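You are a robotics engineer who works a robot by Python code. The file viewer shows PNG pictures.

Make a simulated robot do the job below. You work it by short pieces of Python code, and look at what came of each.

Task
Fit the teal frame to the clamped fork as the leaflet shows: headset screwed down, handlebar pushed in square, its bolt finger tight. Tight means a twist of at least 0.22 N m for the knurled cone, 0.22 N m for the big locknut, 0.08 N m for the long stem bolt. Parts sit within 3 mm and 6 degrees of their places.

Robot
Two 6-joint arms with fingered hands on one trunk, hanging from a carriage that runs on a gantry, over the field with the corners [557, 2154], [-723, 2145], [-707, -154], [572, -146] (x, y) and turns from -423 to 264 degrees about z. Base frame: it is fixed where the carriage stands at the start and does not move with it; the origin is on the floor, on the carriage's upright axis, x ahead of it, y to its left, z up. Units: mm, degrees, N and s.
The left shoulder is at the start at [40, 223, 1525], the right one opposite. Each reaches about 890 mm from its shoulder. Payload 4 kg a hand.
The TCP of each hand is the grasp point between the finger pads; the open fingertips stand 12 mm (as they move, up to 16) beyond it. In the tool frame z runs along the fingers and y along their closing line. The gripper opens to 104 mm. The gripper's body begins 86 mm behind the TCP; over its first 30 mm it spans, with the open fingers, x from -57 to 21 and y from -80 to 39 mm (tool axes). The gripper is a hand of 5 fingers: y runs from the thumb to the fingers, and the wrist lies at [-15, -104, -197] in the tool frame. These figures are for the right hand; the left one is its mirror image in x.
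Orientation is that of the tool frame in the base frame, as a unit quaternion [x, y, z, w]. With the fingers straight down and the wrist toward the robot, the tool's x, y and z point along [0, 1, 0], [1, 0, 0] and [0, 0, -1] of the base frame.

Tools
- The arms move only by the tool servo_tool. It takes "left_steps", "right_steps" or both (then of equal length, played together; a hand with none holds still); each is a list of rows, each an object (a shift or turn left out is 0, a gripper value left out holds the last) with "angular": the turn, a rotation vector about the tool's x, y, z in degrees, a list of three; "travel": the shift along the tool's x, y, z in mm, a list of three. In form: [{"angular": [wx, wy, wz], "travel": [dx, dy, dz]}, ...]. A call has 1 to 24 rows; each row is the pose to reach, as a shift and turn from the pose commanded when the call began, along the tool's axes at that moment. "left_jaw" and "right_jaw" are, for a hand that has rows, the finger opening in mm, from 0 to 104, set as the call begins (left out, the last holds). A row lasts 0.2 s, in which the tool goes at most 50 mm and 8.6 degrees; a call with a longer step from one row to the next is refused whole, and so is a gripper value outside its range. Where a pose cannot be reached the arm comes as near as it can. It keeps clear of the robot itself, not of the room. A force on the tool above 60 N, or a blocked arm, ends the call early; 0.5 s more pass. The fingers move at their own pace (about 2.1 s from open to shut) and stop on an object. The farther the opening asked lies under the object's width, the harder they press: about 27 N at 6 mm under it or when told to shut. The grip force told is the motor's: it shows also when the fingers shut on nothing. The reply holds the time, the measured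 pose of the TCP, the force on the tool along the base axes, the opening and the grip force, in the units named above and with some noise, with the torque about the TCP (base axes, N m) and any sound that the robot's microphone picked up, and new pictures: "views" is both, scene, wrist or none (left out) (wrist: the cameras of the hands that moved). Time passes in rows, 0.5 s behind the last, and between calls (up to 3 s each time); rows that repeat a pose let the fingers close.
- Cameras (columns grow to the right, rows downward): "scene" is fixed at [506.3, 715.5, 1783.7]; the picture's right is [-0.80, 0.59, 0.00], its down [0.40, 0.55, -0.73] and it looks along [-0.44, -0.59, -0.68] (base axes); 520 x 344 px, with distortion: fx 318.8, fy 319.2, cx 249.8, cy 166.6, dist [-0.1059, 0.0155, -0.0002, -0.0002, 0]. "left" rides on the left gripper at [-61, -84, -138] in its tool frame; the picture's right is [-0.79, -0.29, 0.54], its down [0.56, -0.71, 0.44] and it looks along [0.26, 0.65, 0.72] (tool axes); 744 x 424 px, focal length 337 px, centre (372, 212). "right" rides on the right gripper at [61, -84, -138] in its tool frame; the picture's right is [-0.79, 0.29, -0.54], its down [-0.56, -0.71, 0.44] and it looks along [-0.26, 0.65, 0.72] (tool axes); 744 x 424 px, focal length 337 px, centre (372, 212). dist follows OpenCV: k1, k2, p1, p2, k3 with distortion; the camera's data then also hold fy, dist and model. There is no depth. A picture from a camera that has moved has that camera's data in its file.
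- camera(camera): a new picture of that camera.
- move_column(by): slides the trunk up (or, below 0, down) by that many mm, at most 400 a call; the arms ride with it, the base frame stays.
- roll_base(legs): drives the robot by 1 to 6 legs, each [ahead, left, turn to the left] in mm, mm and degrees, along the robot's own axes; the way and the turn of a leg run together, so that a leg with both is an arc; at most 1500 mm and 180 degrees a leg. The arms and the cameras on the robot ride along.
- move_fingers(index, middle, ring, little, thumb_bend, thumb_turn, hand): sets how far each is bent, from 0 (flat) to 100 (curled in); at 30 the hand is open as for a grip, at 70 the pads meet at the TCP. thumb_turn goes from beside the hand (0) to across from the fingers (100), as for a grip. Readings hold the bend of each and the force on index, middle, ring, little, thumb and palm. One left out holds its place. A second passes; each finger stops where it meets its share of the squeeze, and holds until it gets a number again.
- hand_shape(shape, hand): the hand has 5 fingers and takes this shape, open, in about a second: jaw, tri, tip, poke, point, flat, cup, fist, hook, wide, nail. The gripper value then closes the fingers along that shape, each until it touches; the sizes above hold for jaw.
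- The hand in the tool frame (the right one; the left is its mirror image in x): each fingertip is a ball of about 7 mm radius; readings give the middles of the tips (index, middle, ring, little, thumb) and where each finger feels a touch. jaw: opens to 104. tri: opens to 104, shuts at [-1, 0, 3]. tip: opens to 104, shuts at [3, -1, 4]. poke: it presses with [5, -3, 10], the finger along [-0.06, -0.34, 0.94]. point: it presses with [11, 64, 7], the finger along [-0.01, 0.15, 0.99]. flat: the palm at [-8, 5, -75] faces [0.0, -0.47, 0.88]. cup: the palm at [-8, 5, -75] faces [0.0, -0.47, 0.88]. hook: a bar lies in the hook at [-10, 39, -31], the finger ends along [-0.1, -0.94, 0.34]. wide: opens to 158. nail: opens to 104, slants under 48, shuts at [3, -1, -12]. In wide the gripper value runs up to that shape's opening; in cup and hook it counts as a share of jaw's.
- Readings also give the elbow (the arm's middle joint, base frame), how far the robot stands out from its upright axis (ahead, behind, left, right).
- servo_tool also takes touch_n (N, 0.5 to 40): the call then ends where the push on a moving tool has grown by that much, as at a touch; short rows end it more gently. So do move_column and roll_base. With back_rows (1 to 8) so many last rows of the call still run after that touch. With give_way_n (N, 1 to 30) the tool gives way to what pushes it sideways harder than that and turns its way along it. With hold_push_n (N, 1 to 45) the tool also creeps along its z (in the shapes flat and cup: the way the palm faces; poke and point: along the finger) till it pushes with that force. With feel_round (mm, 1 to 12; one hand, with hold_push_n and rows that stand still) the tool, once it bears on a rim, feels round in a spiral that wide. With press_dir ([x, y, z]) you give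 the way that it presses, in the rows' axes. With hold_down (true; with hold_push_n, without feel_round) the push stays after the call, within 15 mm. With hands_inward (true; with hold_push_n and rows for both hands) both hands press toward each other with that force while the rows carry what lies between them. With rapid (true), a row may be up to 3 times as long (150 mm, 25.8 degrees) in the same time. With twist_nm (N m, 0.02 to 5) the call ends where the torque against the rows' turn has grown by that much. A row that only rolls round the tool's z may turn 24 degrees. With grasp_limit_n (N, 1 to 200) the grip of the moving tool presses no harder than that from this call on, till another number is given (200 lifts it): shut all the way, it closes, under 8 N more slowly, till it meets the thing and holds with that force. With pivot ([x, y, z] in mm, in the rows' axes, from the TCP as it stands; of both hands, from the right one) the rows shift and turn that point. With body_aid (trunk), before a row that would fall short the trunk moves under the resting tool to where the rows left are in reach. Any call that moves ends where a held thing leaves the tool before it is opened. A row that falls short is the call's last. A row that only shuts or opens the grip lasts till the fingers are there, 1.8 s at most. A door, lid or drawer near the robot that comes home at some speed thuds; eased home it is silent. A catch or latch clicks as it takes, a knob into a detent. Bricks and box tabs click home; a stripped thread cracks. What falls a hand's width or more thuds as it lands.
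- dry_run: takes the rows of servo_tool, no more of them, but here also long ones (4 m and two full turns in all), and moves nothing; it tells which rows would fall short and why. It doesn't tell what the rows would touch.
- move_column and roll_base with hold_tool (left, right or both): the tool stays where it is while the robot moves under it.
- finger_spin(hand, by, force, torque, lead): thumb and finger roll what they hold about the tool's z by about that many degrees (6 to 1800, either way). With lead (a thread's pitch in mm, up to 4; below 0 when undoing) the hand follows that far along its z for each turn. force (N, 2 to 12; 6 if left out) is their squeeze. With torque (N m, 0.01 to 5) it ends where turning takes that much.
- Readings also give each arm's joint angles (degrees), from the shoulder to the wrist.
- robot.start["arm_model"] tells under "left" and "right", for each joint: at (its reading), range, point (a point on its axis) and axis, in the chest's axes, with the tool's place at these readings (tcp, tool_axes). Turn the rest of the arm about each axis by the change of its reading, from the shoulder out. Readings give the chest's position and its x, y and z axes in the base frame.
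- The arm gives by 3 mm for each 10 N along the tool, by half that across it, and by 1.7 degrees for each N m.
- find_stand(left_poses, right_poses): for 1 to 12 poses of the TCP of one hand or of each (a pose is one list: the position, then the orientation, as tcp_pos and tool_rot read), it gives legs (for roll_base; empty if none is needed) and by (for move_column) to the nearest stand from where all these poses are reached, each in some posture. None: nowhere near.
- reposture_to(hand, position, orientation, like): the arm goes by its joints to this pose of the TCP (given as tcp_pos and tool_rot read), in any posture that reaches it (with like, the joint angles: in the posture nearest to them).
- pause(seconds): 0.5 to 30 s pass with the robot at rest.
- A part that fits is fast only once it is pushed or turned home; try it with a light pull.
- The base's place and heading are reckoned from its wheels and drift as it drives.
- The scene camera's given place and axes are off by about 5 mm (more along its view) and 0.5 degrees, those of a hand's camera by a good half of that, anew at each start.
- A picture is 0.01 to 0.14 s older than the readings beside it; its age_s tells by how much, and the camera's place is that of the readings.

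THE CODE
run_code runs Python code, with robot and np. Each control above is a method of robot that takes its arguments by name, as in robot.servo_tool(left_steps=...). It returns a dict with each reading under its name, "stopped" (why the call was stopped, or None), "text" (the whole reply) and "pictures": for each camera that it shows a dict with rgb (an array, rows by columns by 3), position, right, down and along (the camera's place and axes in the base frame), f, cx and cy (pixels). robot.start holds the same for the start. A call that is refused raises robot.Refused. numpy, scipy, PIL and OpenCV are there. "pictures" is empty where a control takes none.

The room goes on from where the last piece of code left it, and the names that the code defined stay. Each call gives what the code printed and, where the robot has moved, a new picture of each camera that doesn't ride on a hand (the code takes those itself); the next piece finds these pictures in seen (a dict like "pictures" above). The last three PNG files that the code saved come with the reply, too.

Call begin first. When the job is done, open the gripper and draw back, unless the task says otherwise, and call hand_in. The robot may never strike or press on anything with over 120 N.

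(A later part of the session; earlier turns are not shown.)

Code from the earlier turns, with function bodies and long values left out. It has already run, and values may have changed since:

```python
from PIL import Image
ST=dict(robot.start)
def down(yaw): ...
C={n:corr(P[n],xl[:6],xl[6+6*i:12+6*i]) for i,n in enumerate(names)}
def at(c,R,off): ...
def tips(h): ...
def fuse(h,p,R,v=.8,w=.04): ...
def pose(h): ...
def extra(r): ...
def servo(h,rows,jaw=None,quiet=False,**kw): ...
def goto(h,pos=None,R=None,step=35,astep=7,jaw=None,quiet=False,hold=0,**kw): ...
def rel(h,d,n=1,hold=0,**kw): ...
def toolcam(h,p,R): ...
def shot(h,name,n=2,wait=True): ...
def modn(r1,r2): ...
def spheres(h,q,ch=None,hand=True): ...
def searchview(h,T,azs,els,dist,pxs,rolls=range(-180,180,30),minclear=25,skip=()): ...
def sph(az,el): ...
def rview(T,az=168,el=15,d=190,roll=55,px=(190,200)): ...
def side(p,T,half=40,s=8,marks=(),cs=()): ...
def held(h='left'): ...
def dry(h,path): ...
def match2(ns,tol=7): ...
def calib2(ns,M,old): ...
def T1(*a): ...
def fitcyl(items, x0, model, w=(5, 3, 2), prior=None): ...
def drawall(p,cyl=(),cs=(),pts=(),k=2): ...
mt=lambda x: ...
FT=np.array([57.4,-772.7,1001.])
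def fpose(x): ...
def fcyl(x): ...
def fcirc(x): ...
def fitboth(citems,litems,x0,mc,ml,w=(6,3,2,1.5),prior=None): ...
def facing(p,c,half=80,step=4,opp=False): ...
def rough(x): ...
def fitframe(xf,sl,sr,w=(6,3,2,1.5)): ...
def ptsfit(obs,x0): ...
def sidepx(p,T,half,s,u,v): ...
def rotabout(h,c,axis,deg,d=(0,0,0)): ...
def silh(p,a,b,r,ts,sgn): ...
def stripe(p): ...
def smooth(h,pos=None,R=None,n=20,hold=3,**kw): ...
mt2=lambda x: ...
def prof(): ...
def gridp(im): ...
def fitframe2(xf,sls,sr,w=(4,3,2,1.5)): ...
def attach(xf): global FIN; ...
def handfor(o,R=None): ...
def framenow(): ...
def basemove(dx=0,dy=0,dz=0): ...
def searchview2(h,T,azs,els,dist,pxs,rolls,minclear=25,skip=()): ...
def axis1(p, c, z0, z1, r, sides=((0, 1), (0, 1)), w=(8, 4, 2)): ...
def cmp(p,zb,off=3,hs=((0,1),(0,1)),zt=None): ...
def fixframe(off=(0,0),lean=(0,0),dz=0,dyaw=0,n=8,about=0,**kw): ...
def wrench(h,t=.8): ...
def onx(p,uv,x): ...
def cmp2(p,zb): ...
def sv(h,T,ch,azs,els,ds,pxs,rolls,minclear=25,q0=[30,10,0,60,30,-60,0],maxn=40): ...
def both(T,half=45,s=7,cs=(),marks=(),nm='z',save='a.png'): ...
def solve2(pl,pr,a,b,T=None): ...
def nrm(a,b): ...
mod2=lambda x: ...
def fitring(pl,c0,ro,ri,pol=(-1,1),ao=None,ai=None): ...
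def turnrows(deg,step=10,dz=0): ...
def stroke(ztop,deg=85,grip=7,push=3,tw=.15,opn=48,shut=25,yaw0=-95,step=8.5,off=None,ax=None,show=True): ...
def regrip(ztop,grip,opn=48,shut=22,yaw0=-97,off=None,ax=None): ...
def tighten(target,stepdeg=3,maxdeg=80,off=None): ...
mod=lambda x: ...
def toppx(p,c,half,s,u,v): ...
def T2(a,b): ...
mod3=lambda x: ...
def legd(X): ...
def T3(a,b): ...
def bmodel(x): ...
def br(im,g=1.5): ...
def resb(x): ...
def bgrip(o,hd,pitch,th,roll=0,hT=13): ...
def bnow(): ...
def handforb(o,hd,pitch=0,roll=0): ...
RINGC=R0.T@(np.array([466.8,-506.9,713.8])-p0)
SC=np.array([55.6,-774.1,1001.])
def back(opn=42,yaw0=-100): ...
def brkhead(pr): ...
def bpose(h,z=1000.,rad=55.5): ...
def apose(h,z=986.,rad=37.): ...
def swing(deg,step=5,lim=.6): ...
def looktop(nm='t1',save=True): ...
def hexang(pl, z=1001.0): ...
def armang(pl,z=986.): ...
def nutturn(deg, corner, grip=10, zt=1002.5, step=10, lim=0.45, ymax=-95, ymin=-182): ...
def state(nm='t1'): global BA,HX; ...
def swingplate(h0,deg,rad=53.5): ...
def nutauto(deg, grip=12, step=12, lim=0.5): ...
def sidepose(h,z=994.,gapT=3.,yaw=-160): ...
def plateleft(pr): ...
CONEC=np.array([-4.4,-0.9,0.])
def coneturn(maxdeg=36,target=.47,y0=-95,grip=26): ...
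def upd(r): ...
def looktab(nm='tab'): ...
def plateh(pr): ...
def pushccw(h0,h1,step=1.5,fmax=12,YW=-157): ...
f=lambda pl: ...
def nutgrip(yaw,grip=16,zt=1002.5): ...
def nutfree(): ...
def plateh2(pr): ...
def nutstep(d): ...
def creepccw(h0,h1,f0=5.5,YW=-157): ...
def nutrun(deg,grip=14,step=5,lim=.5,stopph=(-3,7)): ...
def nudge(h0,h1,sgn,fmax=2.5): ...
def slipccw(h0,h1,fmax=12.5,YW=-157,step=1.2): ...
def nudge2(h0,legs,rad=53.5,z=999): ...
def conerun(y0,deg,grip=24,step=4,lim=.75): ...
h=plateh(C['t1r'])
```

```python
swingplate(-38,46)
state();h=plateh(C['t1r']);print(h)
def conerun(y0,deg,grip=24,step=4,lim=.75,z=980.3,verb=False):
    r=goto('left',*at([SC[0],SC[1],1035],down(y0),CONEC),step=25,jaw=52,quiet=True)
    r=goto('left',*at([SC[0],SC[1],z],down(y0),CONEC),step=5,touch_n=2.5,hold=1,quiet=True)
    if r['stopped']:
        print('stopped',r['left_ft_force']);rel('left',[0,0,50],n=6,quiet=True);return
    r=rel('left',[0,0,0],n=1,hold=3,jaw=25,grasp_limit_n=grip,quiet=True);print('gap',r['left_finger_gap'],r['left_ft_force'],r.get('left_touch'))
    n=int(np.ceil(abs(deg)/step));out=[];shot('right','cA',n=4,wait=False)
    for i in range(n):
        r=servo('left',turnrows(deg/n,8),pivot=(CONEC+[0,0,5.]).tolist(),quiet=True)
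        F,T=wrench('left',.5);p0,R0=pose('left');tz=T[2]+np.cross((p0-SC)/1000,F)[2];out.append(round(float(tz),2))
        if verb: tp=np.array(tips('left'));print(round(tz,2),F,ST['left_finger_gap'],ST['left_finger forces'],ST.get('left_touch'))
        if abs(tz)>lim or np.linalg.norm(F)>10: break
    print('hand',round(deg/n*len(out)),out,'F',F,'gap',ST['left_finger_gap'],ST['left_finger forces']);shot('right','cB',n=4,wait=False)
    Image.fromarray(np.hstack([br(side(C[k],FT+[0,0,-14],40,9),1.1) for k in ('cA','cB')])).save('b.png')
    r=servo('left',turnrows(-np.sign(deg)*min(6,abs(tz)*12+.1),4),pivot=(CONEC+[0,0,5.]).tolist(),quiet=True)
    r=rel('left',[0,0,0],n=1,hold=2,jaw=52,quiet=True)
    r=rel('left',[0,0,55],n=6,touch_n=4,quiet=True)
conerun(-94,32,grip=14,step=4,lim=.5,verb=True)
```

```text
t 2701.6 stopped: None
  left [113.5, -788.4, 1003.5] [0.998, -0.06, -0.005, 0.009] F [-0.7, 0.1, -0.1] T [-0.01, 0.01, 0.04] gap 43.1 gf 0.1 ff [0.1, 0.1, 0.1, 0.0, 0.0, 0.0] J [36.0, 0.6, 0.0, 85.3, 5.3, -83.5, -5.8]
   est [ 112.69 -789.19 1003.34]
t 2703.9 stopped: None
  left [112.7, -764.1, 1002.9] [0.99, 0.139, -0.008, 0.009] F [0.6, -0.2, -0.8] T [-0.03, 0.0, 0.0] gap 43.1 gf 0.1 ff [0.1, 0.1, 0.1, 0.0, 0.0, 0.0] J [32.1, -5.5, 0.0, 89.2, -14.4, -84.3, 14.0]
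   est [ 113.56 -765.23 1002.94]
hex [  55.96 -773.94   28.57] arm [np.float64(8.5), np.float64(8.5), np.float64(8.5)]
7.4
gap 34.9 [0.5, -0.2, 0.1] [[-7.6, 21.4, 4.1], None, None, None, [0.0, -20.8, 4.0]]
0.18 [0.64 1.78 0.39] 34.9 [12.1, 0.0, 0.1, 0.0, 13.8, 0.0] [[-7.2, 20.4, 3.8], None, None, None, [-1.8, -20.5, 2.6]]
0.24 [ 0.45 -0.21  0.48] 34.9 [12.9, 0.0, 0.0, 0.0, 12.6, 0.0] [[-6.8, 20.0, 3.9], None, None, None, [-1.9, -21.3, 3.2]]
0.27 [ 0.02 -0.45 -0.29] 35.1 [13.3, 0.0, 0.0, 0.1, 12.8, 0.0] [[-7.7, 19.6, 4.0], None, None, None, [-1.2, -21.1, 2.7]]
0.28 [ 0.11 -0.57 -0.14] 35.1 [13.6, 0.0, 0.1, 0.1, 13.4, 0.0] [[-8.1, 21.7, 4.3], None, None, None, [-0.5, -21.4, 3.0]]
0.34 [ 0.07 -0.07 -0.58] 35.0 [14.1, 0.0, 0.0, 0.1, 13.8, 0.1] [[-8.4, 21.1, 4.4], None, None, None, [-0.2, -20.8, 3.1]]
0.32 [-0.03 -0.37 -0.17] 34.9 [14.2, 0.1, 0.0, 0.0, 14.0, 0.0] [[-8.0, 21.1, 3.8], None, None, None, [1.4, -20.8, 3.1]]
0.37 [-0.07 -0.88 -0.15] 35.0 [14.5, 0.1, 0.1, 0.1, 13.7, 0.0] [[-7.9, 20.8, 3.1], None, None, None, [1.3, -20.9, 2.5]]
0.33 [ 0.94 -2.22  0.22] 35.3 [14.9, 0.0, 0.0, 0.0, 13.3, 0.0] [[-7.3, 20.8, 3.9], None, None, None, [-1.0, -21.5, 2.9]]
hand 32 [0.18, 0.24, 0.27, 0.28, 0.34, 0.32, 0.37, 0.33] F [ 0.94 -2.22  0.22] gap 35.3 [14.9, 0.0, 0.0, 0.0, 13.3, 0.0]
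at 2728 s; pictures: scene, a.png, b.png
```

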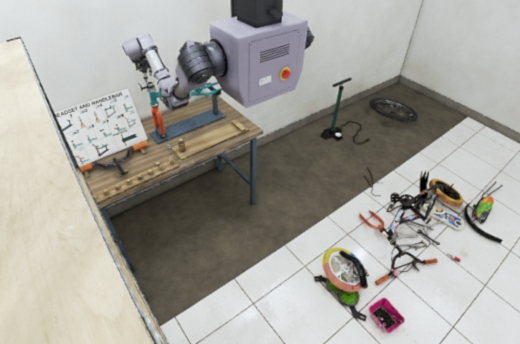

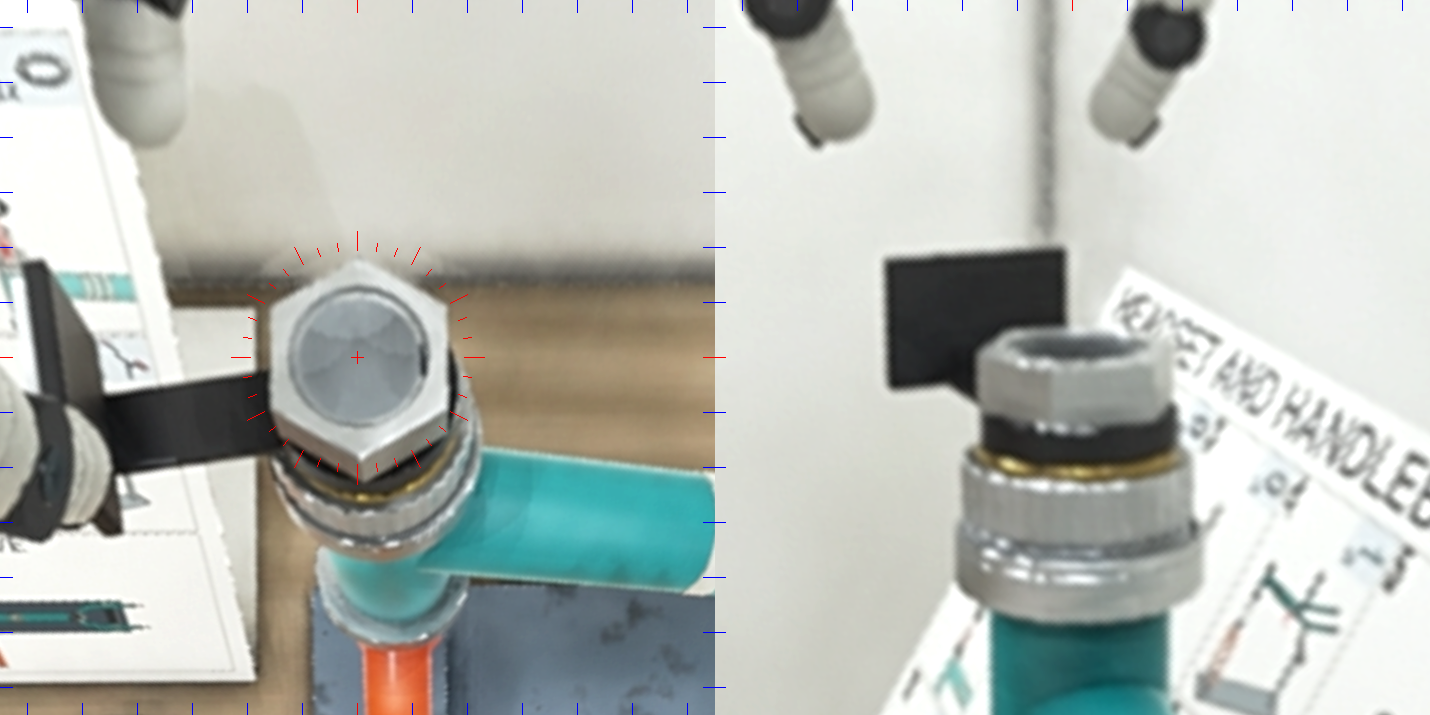

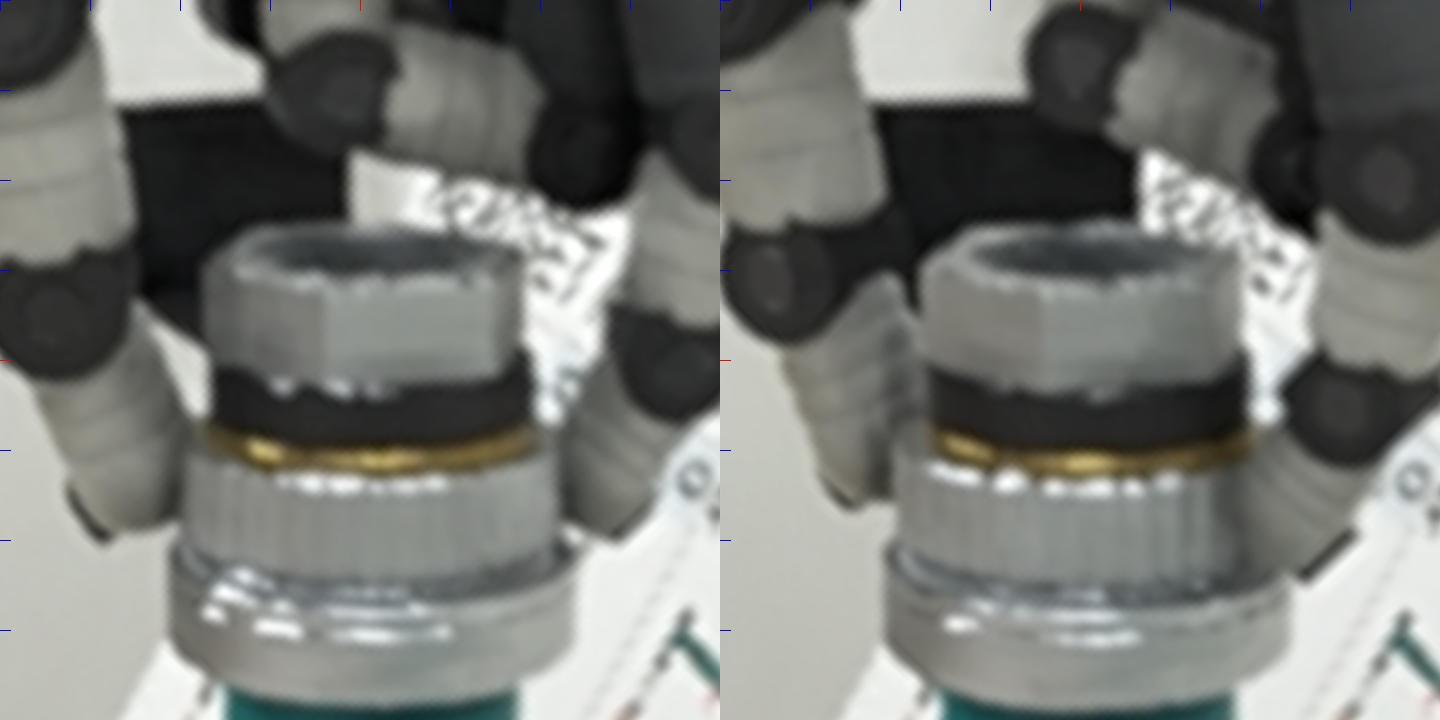

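```python
conerun(-94,34,grip=16,step=4,lim=.46,verb=True)
r=rel('left',[0,0,0],n=1,hold=1,jaw=40,quiet=True)
state();h=plateh(C['t1r']);print(h)
```

```text
gap 35.3 [0.3, -1.0, 0.3] [[-7.6, 20.6, 4.3], None, None, None, [-1.0, -20.7, 3.6]]
0.07 [ 2.69 -0.22 -0.1 ] 34.8 [15.4, 0.0, 0.0, 0.0, 14.4, 0.0] [[-7.7, 20.3, 3.8], None, None, None, [-2.0, -22.4, 2.8]]
0.21 [ 4.8  -2.39  0.22] 35.1 [16.7, 0.0, 0.0, 0.0, 13.4, 0.0] [[-8.1, 20.2, 3.2], None, None, None, [-1.8, -20.9, 2.5]]
0.26 [ 5.45 -3.6   0.19] 35.1 [17.7, 0.0, 0.0, 0.1, 13.2, 0.1] [[-7.7, 20.5, 3.6], None, None, None, [-1.7, -21.0, 2.7]]
0.36 [ 6.89 -4.44 -0.03] 35.1 [18.5, 0.0, 0.0, 0.0, 13.3, 0.1] [[-8.6, 20.1, 4.1], None, None, None, [-1.9, -21.0, 3.8]]
0.4 [ 6.54 -5.94  0.23] 34.4 [18.4, 0.0, 0.0, 0.0, 13.1, 0.1] [[-9.2, 20.0, 3.9], None, None, None, [0.2, -20.4, 1.4]]
0.12 [ 2.87 -3.14  0.22] 33.7 [14.3, 0.0, 0.1, 0.0, 14.0, 0.0] [[-6.8, 20.2, 4.5], None, None, None, [0.7, -21.2, 1.9]]
0.15 [ 3.93 -3.58 -0.28] 34.4 [15.6, 0.0, 0.0, 0.0, 14.8, 0.0] [[-8.5, 20.3, 4.1], None, None, None, [-0.3, -21.2, 2.7]]
0.21 [ 3.49 -3.23 -0.18] 34.1 [15.5, 0.1, 0.0, 0.0, 15.1, 0.1] [[-7.1, 19.7, 4.4], None, None, None, [-0.3, -21.1, 3.1]]
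0.26 [ 2.05 -2.99 -0.04] 34.8 [16.5, 0.0, 0.1, 0.0, 15.4, 0.1] [[-7.3, 19.9, 5.0], None, None, None, [-2.8, -21.2, 3.3]]
hand 34 [0.07, 0.21, 0.26, 0.36, 0.4, 0.12, 0.15, 0.21, 0.26] F [ 2.05 -2.99 -0.04] gap 34.8 [16.5, 0.0, 0.1, 0.0, 15.4, 0.1]
hex [  55.87 -774.23   32.5 ] arm [np.float64(-1.0), np.float64(-1.0), np.float64(-1.0)]
-2.1
at 2751 s; pictures: scene, b.png, a.png
```

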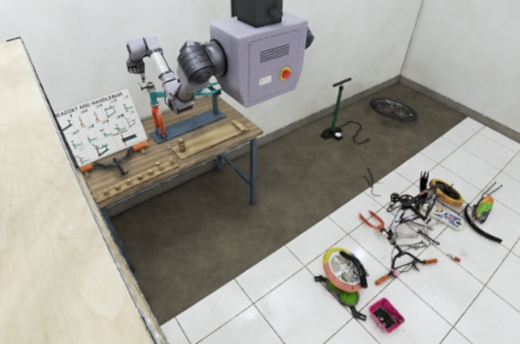

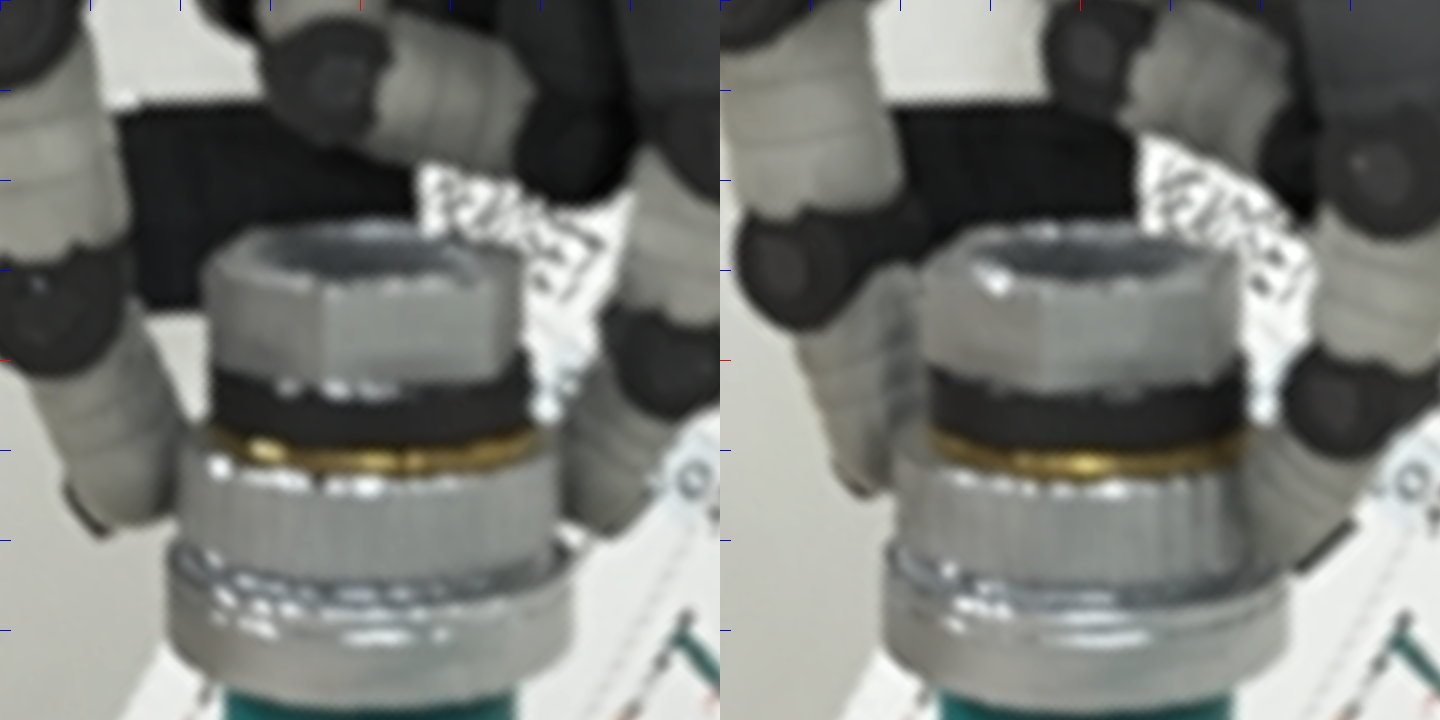

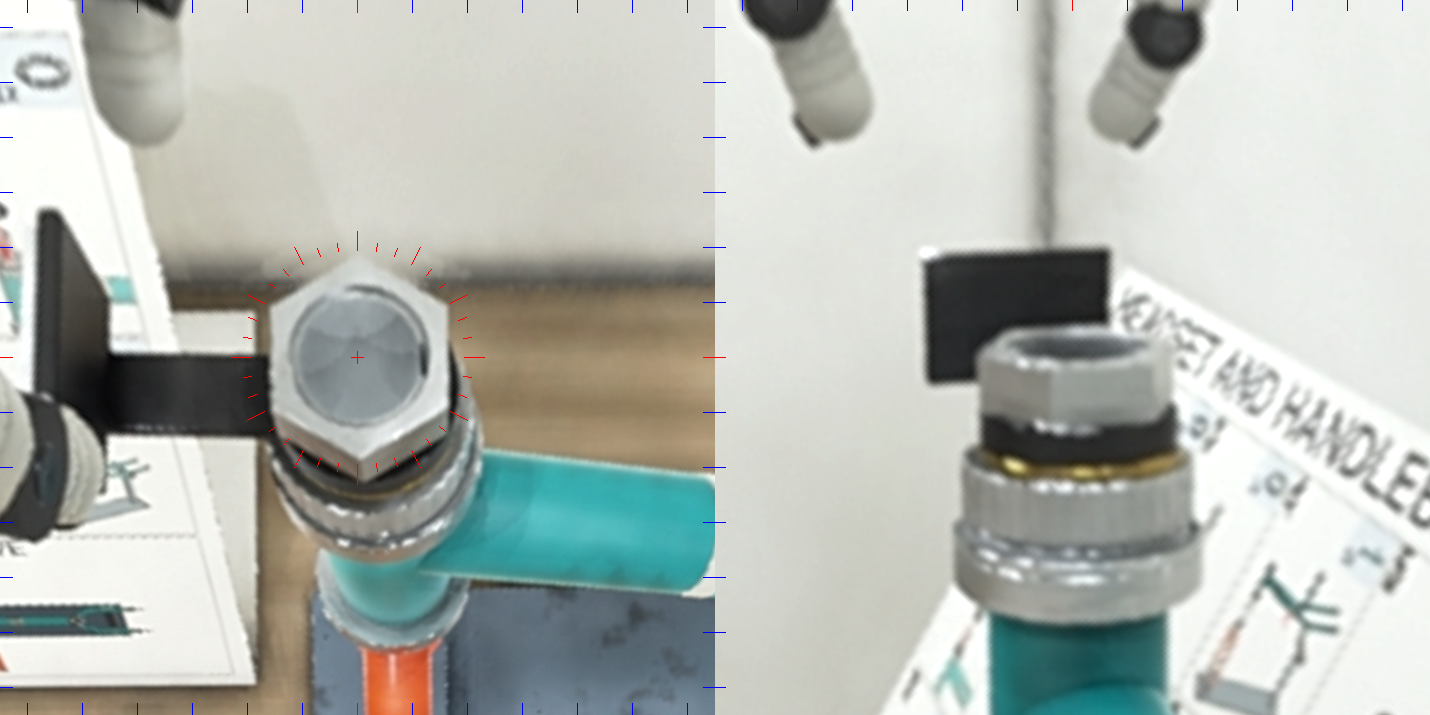

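```python
conerun(-94,28,grip=14.5,step=3.5,lim=.41,verb=True,z=980.8)
r=rel('left',[0,0,0],n=1,hold=1,jaw=40,quiet=True)
state();h=plateh(C['t1r']);print(h)
```

```text
gap 35.6 [-1.2, 0.2, -0.3] [[-6.9, 21.0, 3.0], None, None, None, [0.2, -19.4, 2.9]]
0.17 [-0.13 -0.01  0.19] 35.8 [13.5, 0.0, 0.0, 0.1, 13.3, 0.1] [[-8.2, 21.4, 3.7], None, None, None, [-1.0, -19.7, 2.5]]
0.36 [ 0.51 -0.94  0.05] 36.3 [15.2, 0.0, 0.0, 0.1, 14.6, 0.1] [[-8.5, 21.0, 4.5], None, None, None, [-1.9, -20.5, 3.1]]
0.22 [-3.38  2.79  1.  ] 35.4 [11.6, 0.0, 0.0, 0.0, 14.7, 0.1] [[-6.3, 20.2, 3.6], None, None, None, [-0.5, -20.5, 3.4]]
0.23 [-5.18  2.53 -0.15] 35.6 [12.5, 0.0, 0.0, 0.1, 15.2, 0.1] [[-5.5, 19.4, 3.7], None, None, None, [0.1, -20.7, 3.3]]
0.3 [-6.58  3.88  0.  ] 34.9 [12.3, 0.1, 0.1, 0.0, 16.0, 0.0] [[-6.0, 19.7, 4.6], None, None, None, [0.0, -21.1, 2.5]]
0.36 [-7.75  5.39  0.32] 35.9 [12.6, 0.0, 0.0, 0.0, 17.6, 0.0] [[-6.7, 20.0, 4.3], None, None, None, [0.9, -21.3, 2.8]]
0.36 [-7.2   5.4   0.62] 35.9 [12.6, 0.0, 0.0, 0.0, 17.5, 0.0] [[-7.4, 19.9, 3.4], None, None, None, [1.4, -21.2, 2.9]]
0.11 [-3.74  4.5  -0.28] 34.9 [12.6, 0.0, 0.0, 0.0, 13.7, 0.0] [[-7.6, 20.5, 4.0], None, None, None, [3.9, -20.1, 1.7]]
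hand 28 [0.17, 0.36, 0.22, 0.23, 0.3, 0.36, 0.36, 0.11] F [-3.74  4.5  -0.28] gap 34.9 [12.6, 0.0, 0.0, 0.0, 13.7, 0.0]
hex [  55.92 -774.22   30.71] arm [np.float64(-1.5), np.float64(-1.5), np.float64(-1.0)]
-2.3
at 2774 s; pictures: scene, b.png, a.png
```

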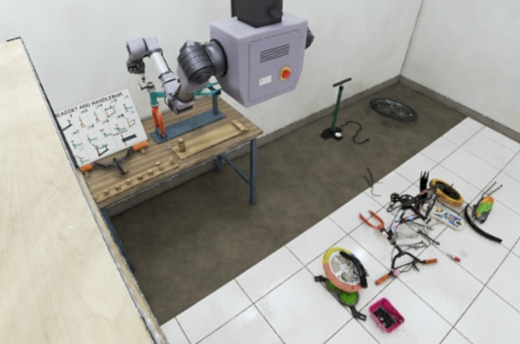

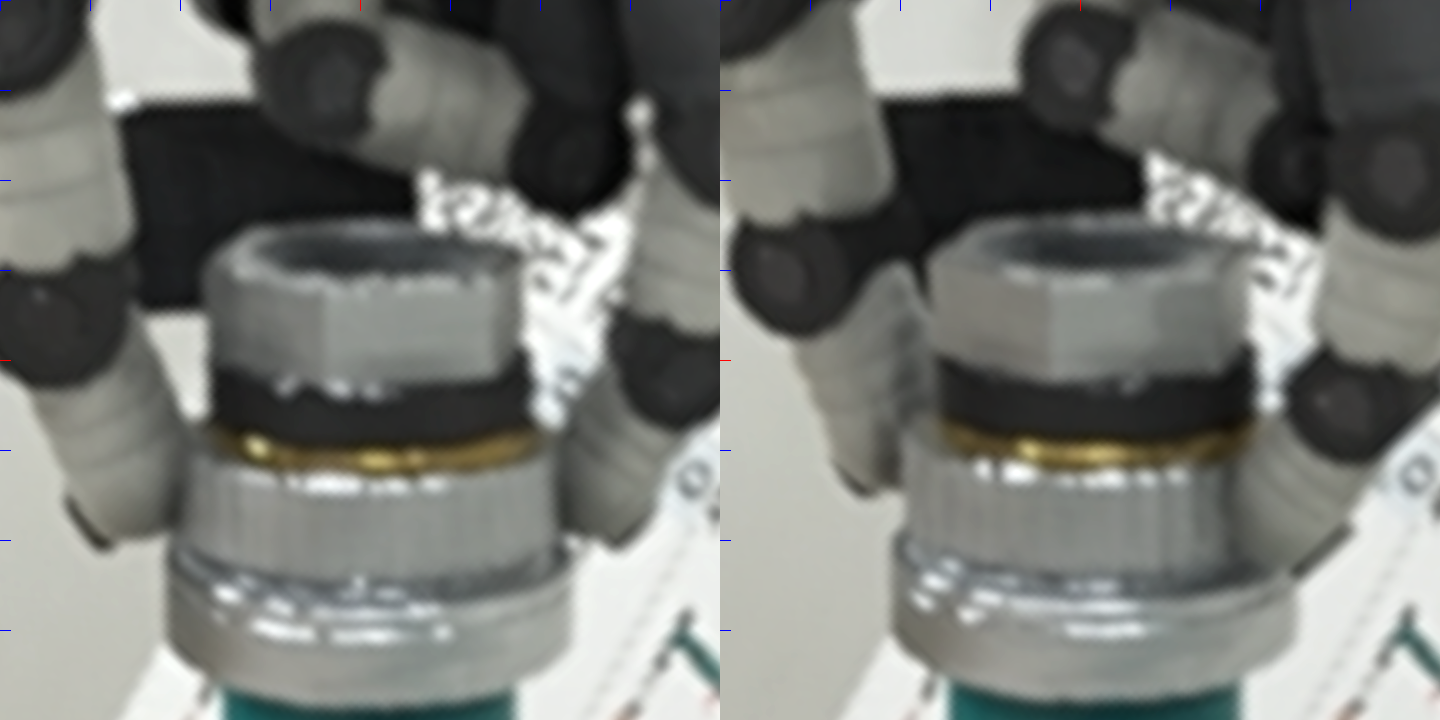

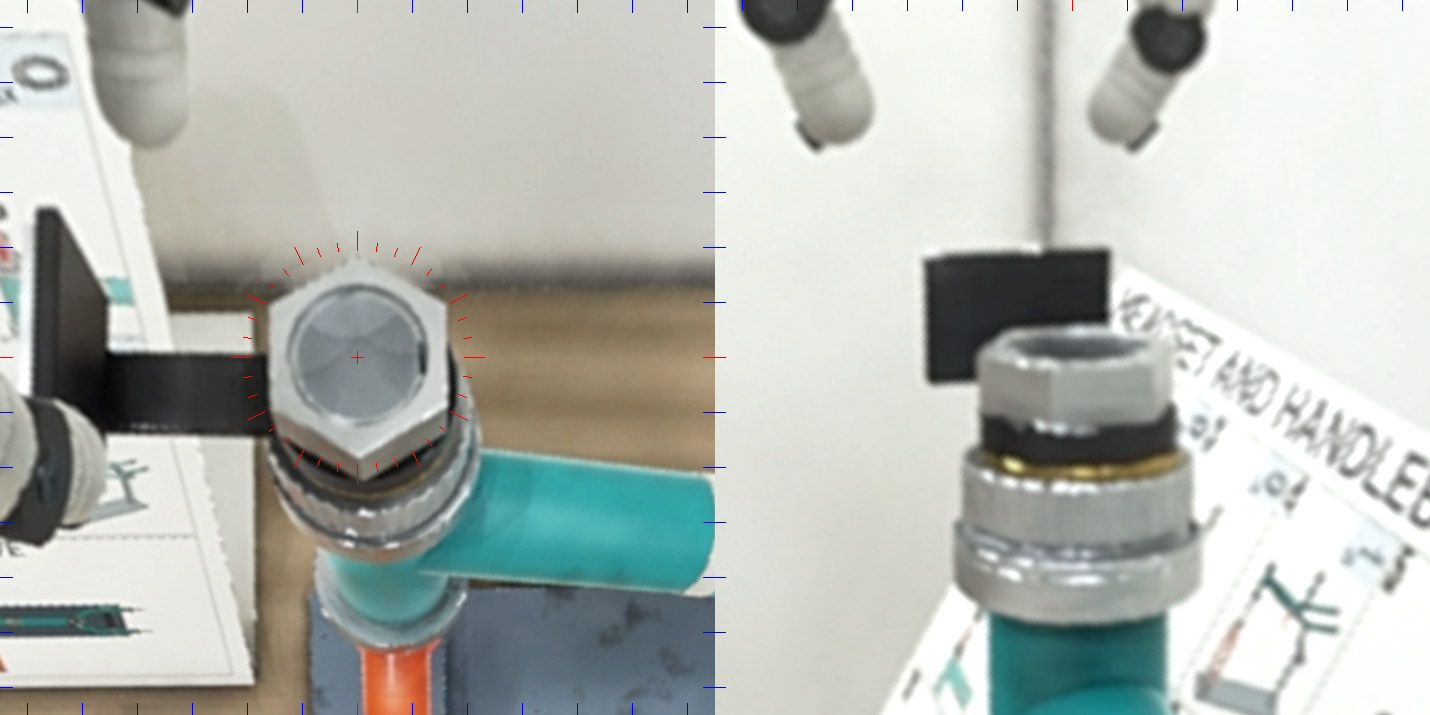

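```python
conerun(-94,30,grip=19,step=3.,lim=.46,verb=True,z=980.8)
r=rel('left',[0,0,0],n=1,hold=1,jaw=40,quiet=True)
state();h=plateh(C['t1r']);print(h)
```

```text
gap 35.8 [-1.0, 0.6, -0.4] [[-7.3, 21.1, 4.4], None, None, None, [0.0, -20.8, 2.4]]
0.17 [-0.94  2.57  1.08] 35.8 [16.3, 0.0, 0.0, 0.0, 18.9, 0.0] [[-7.1, 20.3, 3.6], None, None, None, [-2.1, -21.3, 2.8]]
0.3 [1.27 2.15 0.65] 36.2 [16.6, 0.1, 0.0, 0.0, 19.3, 0.1] [[-8.0, 20.0, 3.9], None, None, None, [-1.5, -21.1, 2.9]]
0.35 [1.95 1.82 0.89] 35.6 [17.5, 0.0, 0.1, 0.0, 19.8, 0.0] [[-7.9, 20.8, 4.0], None, None, None, [-1.0, -21.1, 2.4]]
0.45 [0.71 2.42 2.36] 35.9 [18.0, 0.1, 0.0, 0.1, 20.7, 0.0] [[-7.8, 20.1, 4.3], None, None, None, [-0.6, -20.4, 2.6]]
0.45 [1.56 3.73 2.67] 35.9 [17.7, 0.1, 0.0, 0.0, 21.2, 0.1] [[-7.4, 19.7, 3.9], None, None, None, [-0.3, -21.3, 3.1]]
0.44 [0.07 0.49 0.4 ] 35.9 [18.9, 0.0, 0.1, 0.0, 18.8, 0.0] [[-8.4, 20.3, 5.1], None, None, None, [1.2, -20.9, 3.3]]
0.47 [0.99 2.15 0.91] 35.9 [17.5, 0.0, 0.0, 0.1, 20.0, 0.0] [[-8.6, 19.9, 4.1], None, None, None, [0.4, -22.4, 2.4]]
hand 21 [0.17, 0.3, 0.35, 0.45, 0.45, 0.44, 0.47] F [0.99 2.15 0.91] gap 35.9 [17.5, 0.0, 0.0, 0.1, 20.0, 0.0]
hex [  57.01 -774.16   30.56] arm [np.float64(-0.5), np.float64(-1.0), np.float64(-1.0)]
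-2.1
at 2795 s; pictures: scene, b.png, a.png
```

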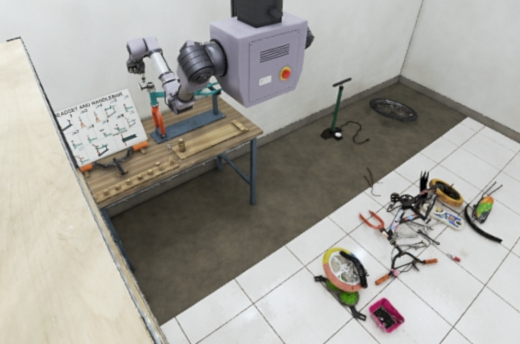

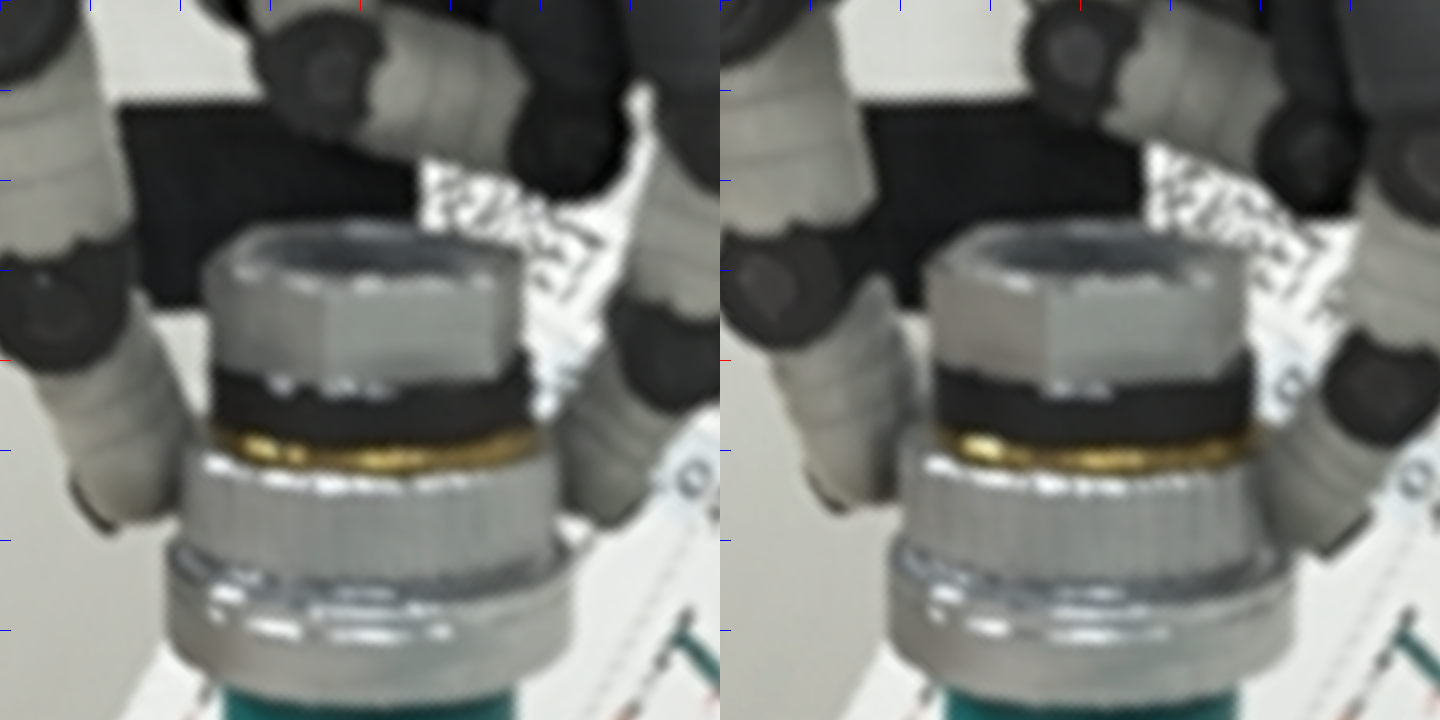

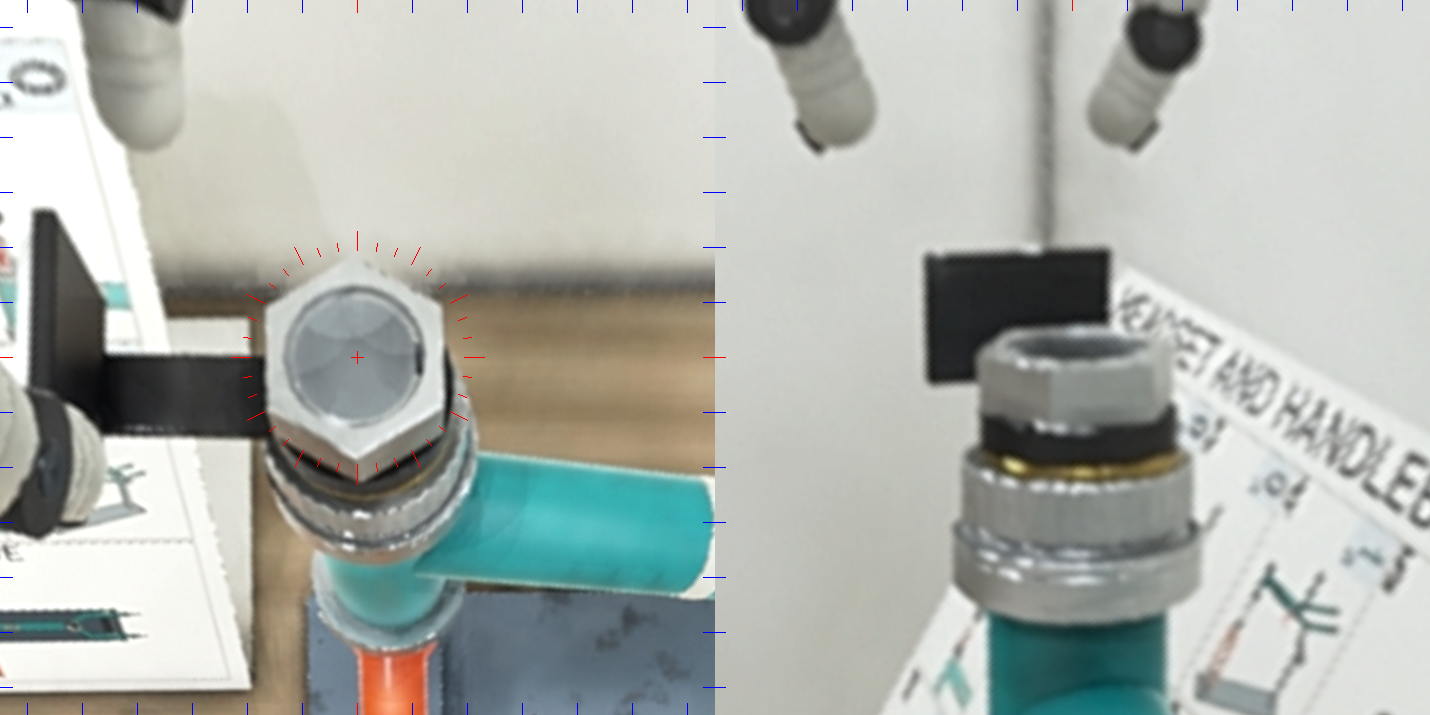

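```python
nudge2(-2.1,[(6.0,1,3)])
for k in range(3): nutrun(62,grip=8,step=21,stopph=(-50,50))
```

```text
1 [(-0.1, -2.7), (0.1, -2.5), (-0.6, -1.8), (0.0, -0.7), (-0.0, 1.0), (0.0, 2.5), (0.0, 3.6), (-0.1, 4.1), (0.1, 5.1), (0.1, 7.2)]
hex [  56.68 -774.41   29.92] arm [np.float64(7.5), np.float64(7.5), np.float64(7.5)]
7.3
gap 26.0 F [-0.4, -0.9, 0.2] [[-7.3, 15.0, 3.8], None, None, None, [-0.2, -16.0, 2.8]]
hand 62 [(0.04, 6.4), (0.06, 6.1), (0.02, 4.8)] gap 26.4
hex [  56.14 -773.61   28.81] arm [np.float64(7.5), np.float64(7.0), np.float64(7.0)]
nut moved 1 plate 5.5
gap 27.1 F [-0.5, 1.5, 0.0] [[-6.3, 13.8, 3.8], None, None, None, [0.5, -17.8, 2.8]]
hand 62 [(0.03, 4.8), (0.02, 4.7), (0.06, 4.2)] gap 27.1
hex [  56.86 -774.13   27.38] arm [np.float64(5.5), np.float64(5.0), np.float64(5.0)]
nut moved 1 plate 4.7
gap 23.7 F [-0.4, -0.3, 0.3] [[-6.9, 14.6, 4.5], None, None, None, [0.1, -16.8, 3.1]]
hand 20 [(0.05, 4.3)] gap 22.8
hex [  57.05 -773.82   11.8 ] arm [np.float64(5.0), np.float64(5.0), np.float64(5.0)]
nut moved 16 plate 3.9
at 2859 s; pictures: scene, a.png
```

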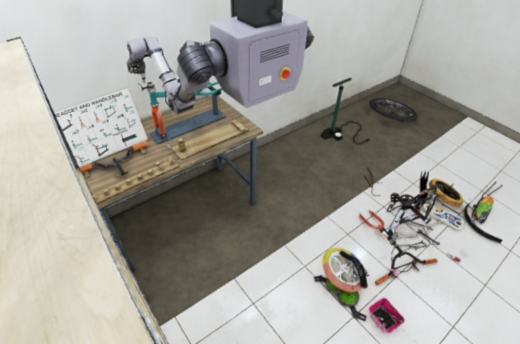

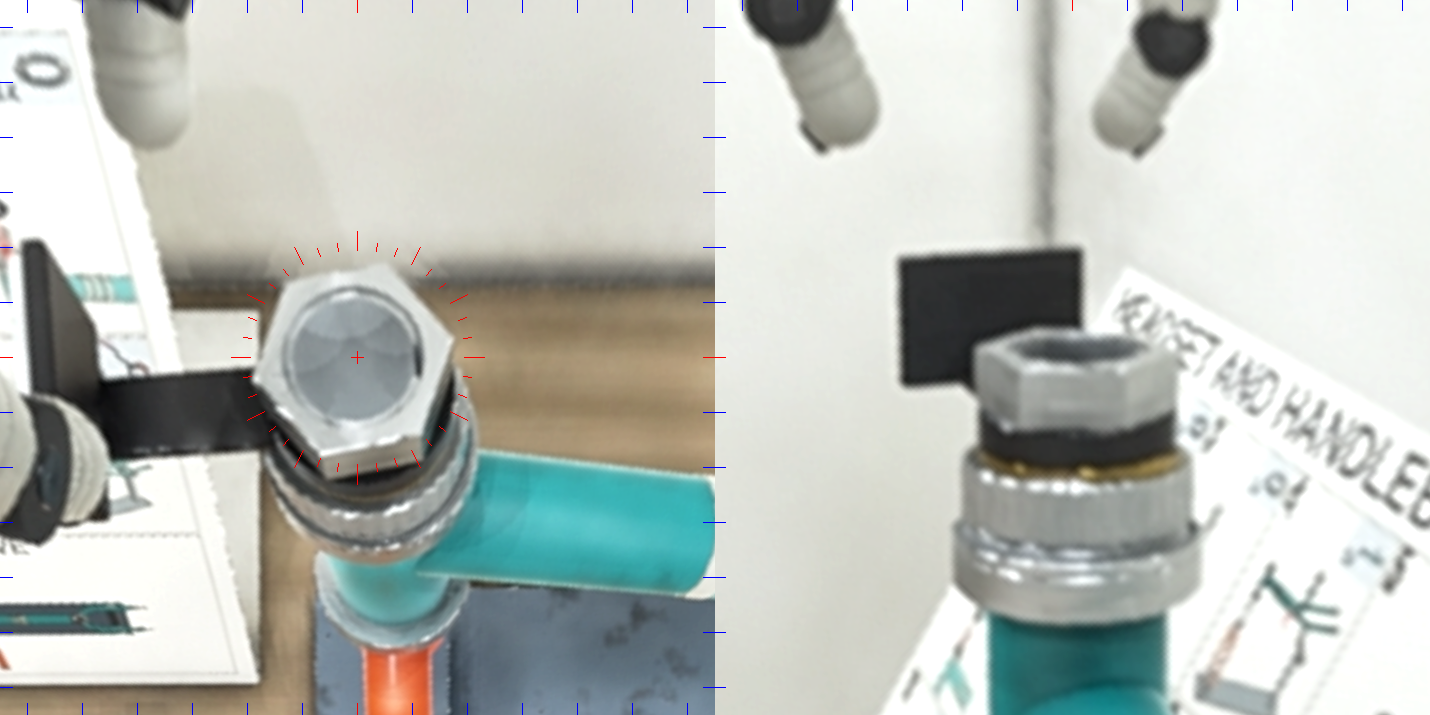

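```python
nudge2(3.9,[(6.2,1,2)])
nutrun(66,grip=12,step=16.5,lim=.4,stopph=(-1.,9))
```

```text
1 [(-0.1, 3.4), (0.1, 4.4), (-0.1, 5.3), (-0.4, 6.3)]
hex [  55.9  -774.03    9.25] arm [np.float64(7.5), np.float64(7.0), np.float64(7.0)]
6.4
gap 23.0 F [-2.2, -0.8, 2.1] [[-7.2, 15.5, 4.0], None, None, None, [0.9, -16.1, 2.8]]
hand 14 [(0.02, 1.7)] gap 22.8
hex [  56.86 -774.81   55.1 ] arm [np.float64(1.0), np.float64(1.0), np.float64(1.5)]
nut moved 14 plate 1.7
at 2886 s; pictures: scene, a.png
```

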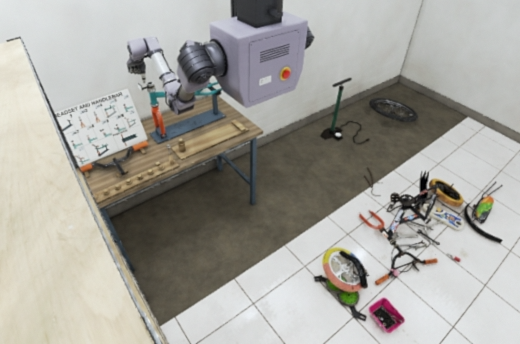

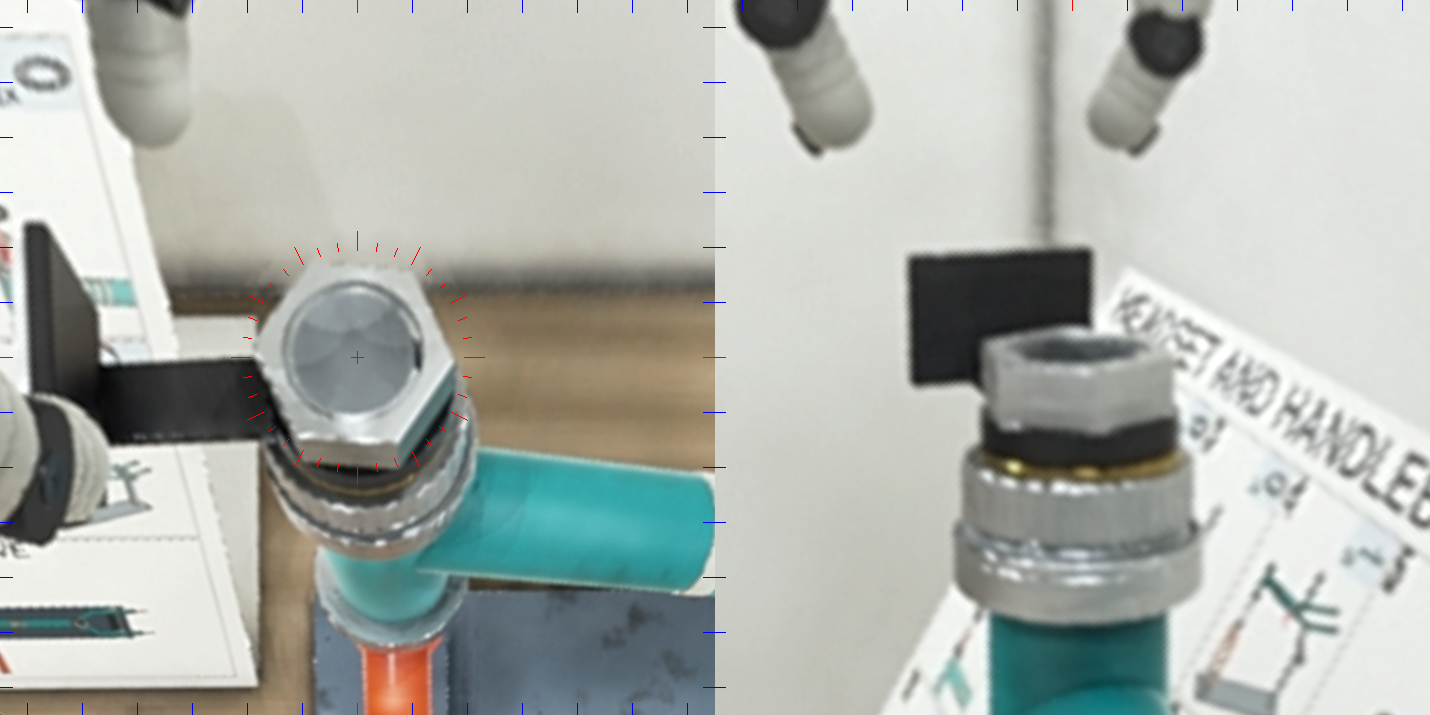

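```python
def nutgrip(yaw,grip=16,zt=1002.5,shut=26):
    r=goto('left',*at([SC[0],SC[1],zt+32],down(yaw),RINGC),step=25,astep=8,jaw=40,quiet=True)
    r=goto('left',*at([SC[0],SC[1],zt],down(yaw),RINGC),step=6,touch_n=3,hold=1,quiet=True)
    if r['stopped']: print('stopped');return
    r=rel('left',[0,0,0],n=1,hold=3,jaw=shut,grasp_limit_n=grip,quiet=True)
    print('gap',r['left_finger_gap'],'F',r['left_ft_force'],r['left_finger forces'],r.get('left_touch'))
nudge2(1.7,[(6.2,1,2)])
nutrun(66,grip=12,step=16.5,lim=.4,stopph=(-1.,9))
```

```text
1 [(-0.3, 1.7), (0.0, 1.8), (-0.1, 2.5), (-0.2, 3.6), (-0.0, 5.0), (-0.1, 5.6), (-0.3, 6.5)]
hex [  56.58 -774.22   55.15] arm [np.float64(6.5), np.float64(6.5), np.float64(6.5)]
6.1
gap 27.4 F [0.0, 0.3, 0.7] [7.9, 0.0, 0.1, 0.0, 8.6, 0.0] [[-7.0, 17.0, 3.6], None, None, None, [-0.2, -16.1, 2.8]]
hand 28 [(0.13, 5.8), (0.21, 5.3)] gap 29.4
hex [  56.32 -773.35   36.21] arm [np.float64(8.0), np.float64(7.5), np.float64(7.5)]
nut moved 19 plate 5.8
at 2920 s; pictures: scene, a.png
```

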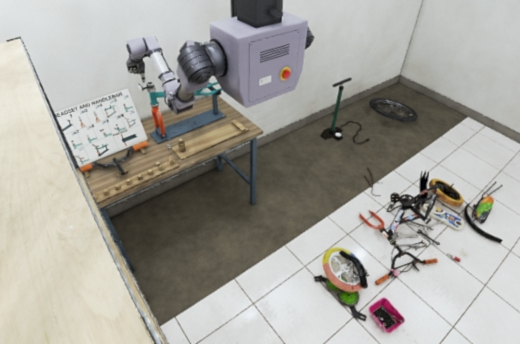

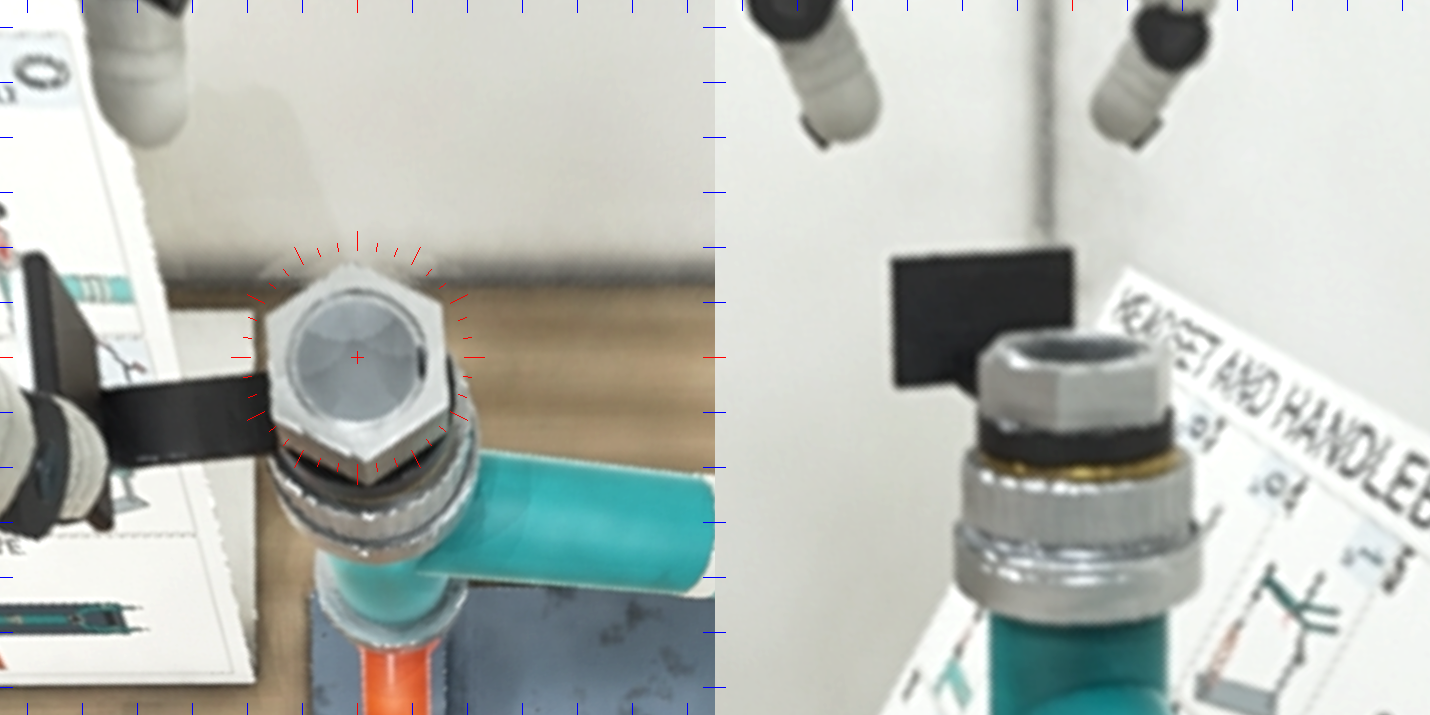

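```python
nutgrip.__defaults__=(16,1002.5,24.5)
nutrun(68,grip=15,step=13.6,lim=.42,stopph=(0.,9))
```

```text
gap 30.2 F [-0.2, 1.7, -0.2] [11.1, 0.0, 0.0, 0.0, 12.8, 0.0] [[-6.2, 15.2, 3.6], None, None, None, [-0.6, -16.9, 1.7]]
hand 68 [(0.18, 4.9), (0.23, 4.3), (0.28, 4.7), (0.28, 4.7), (0.35, 4.6)] gap 30.0
hex [  55.65 -773.05   43.24] arm [np.float64(6.5), np.float64(6.0), np.float64(6.0)]
nut moved -7 plate 4.7
at 2938 s; pictures: scene, a.png
```

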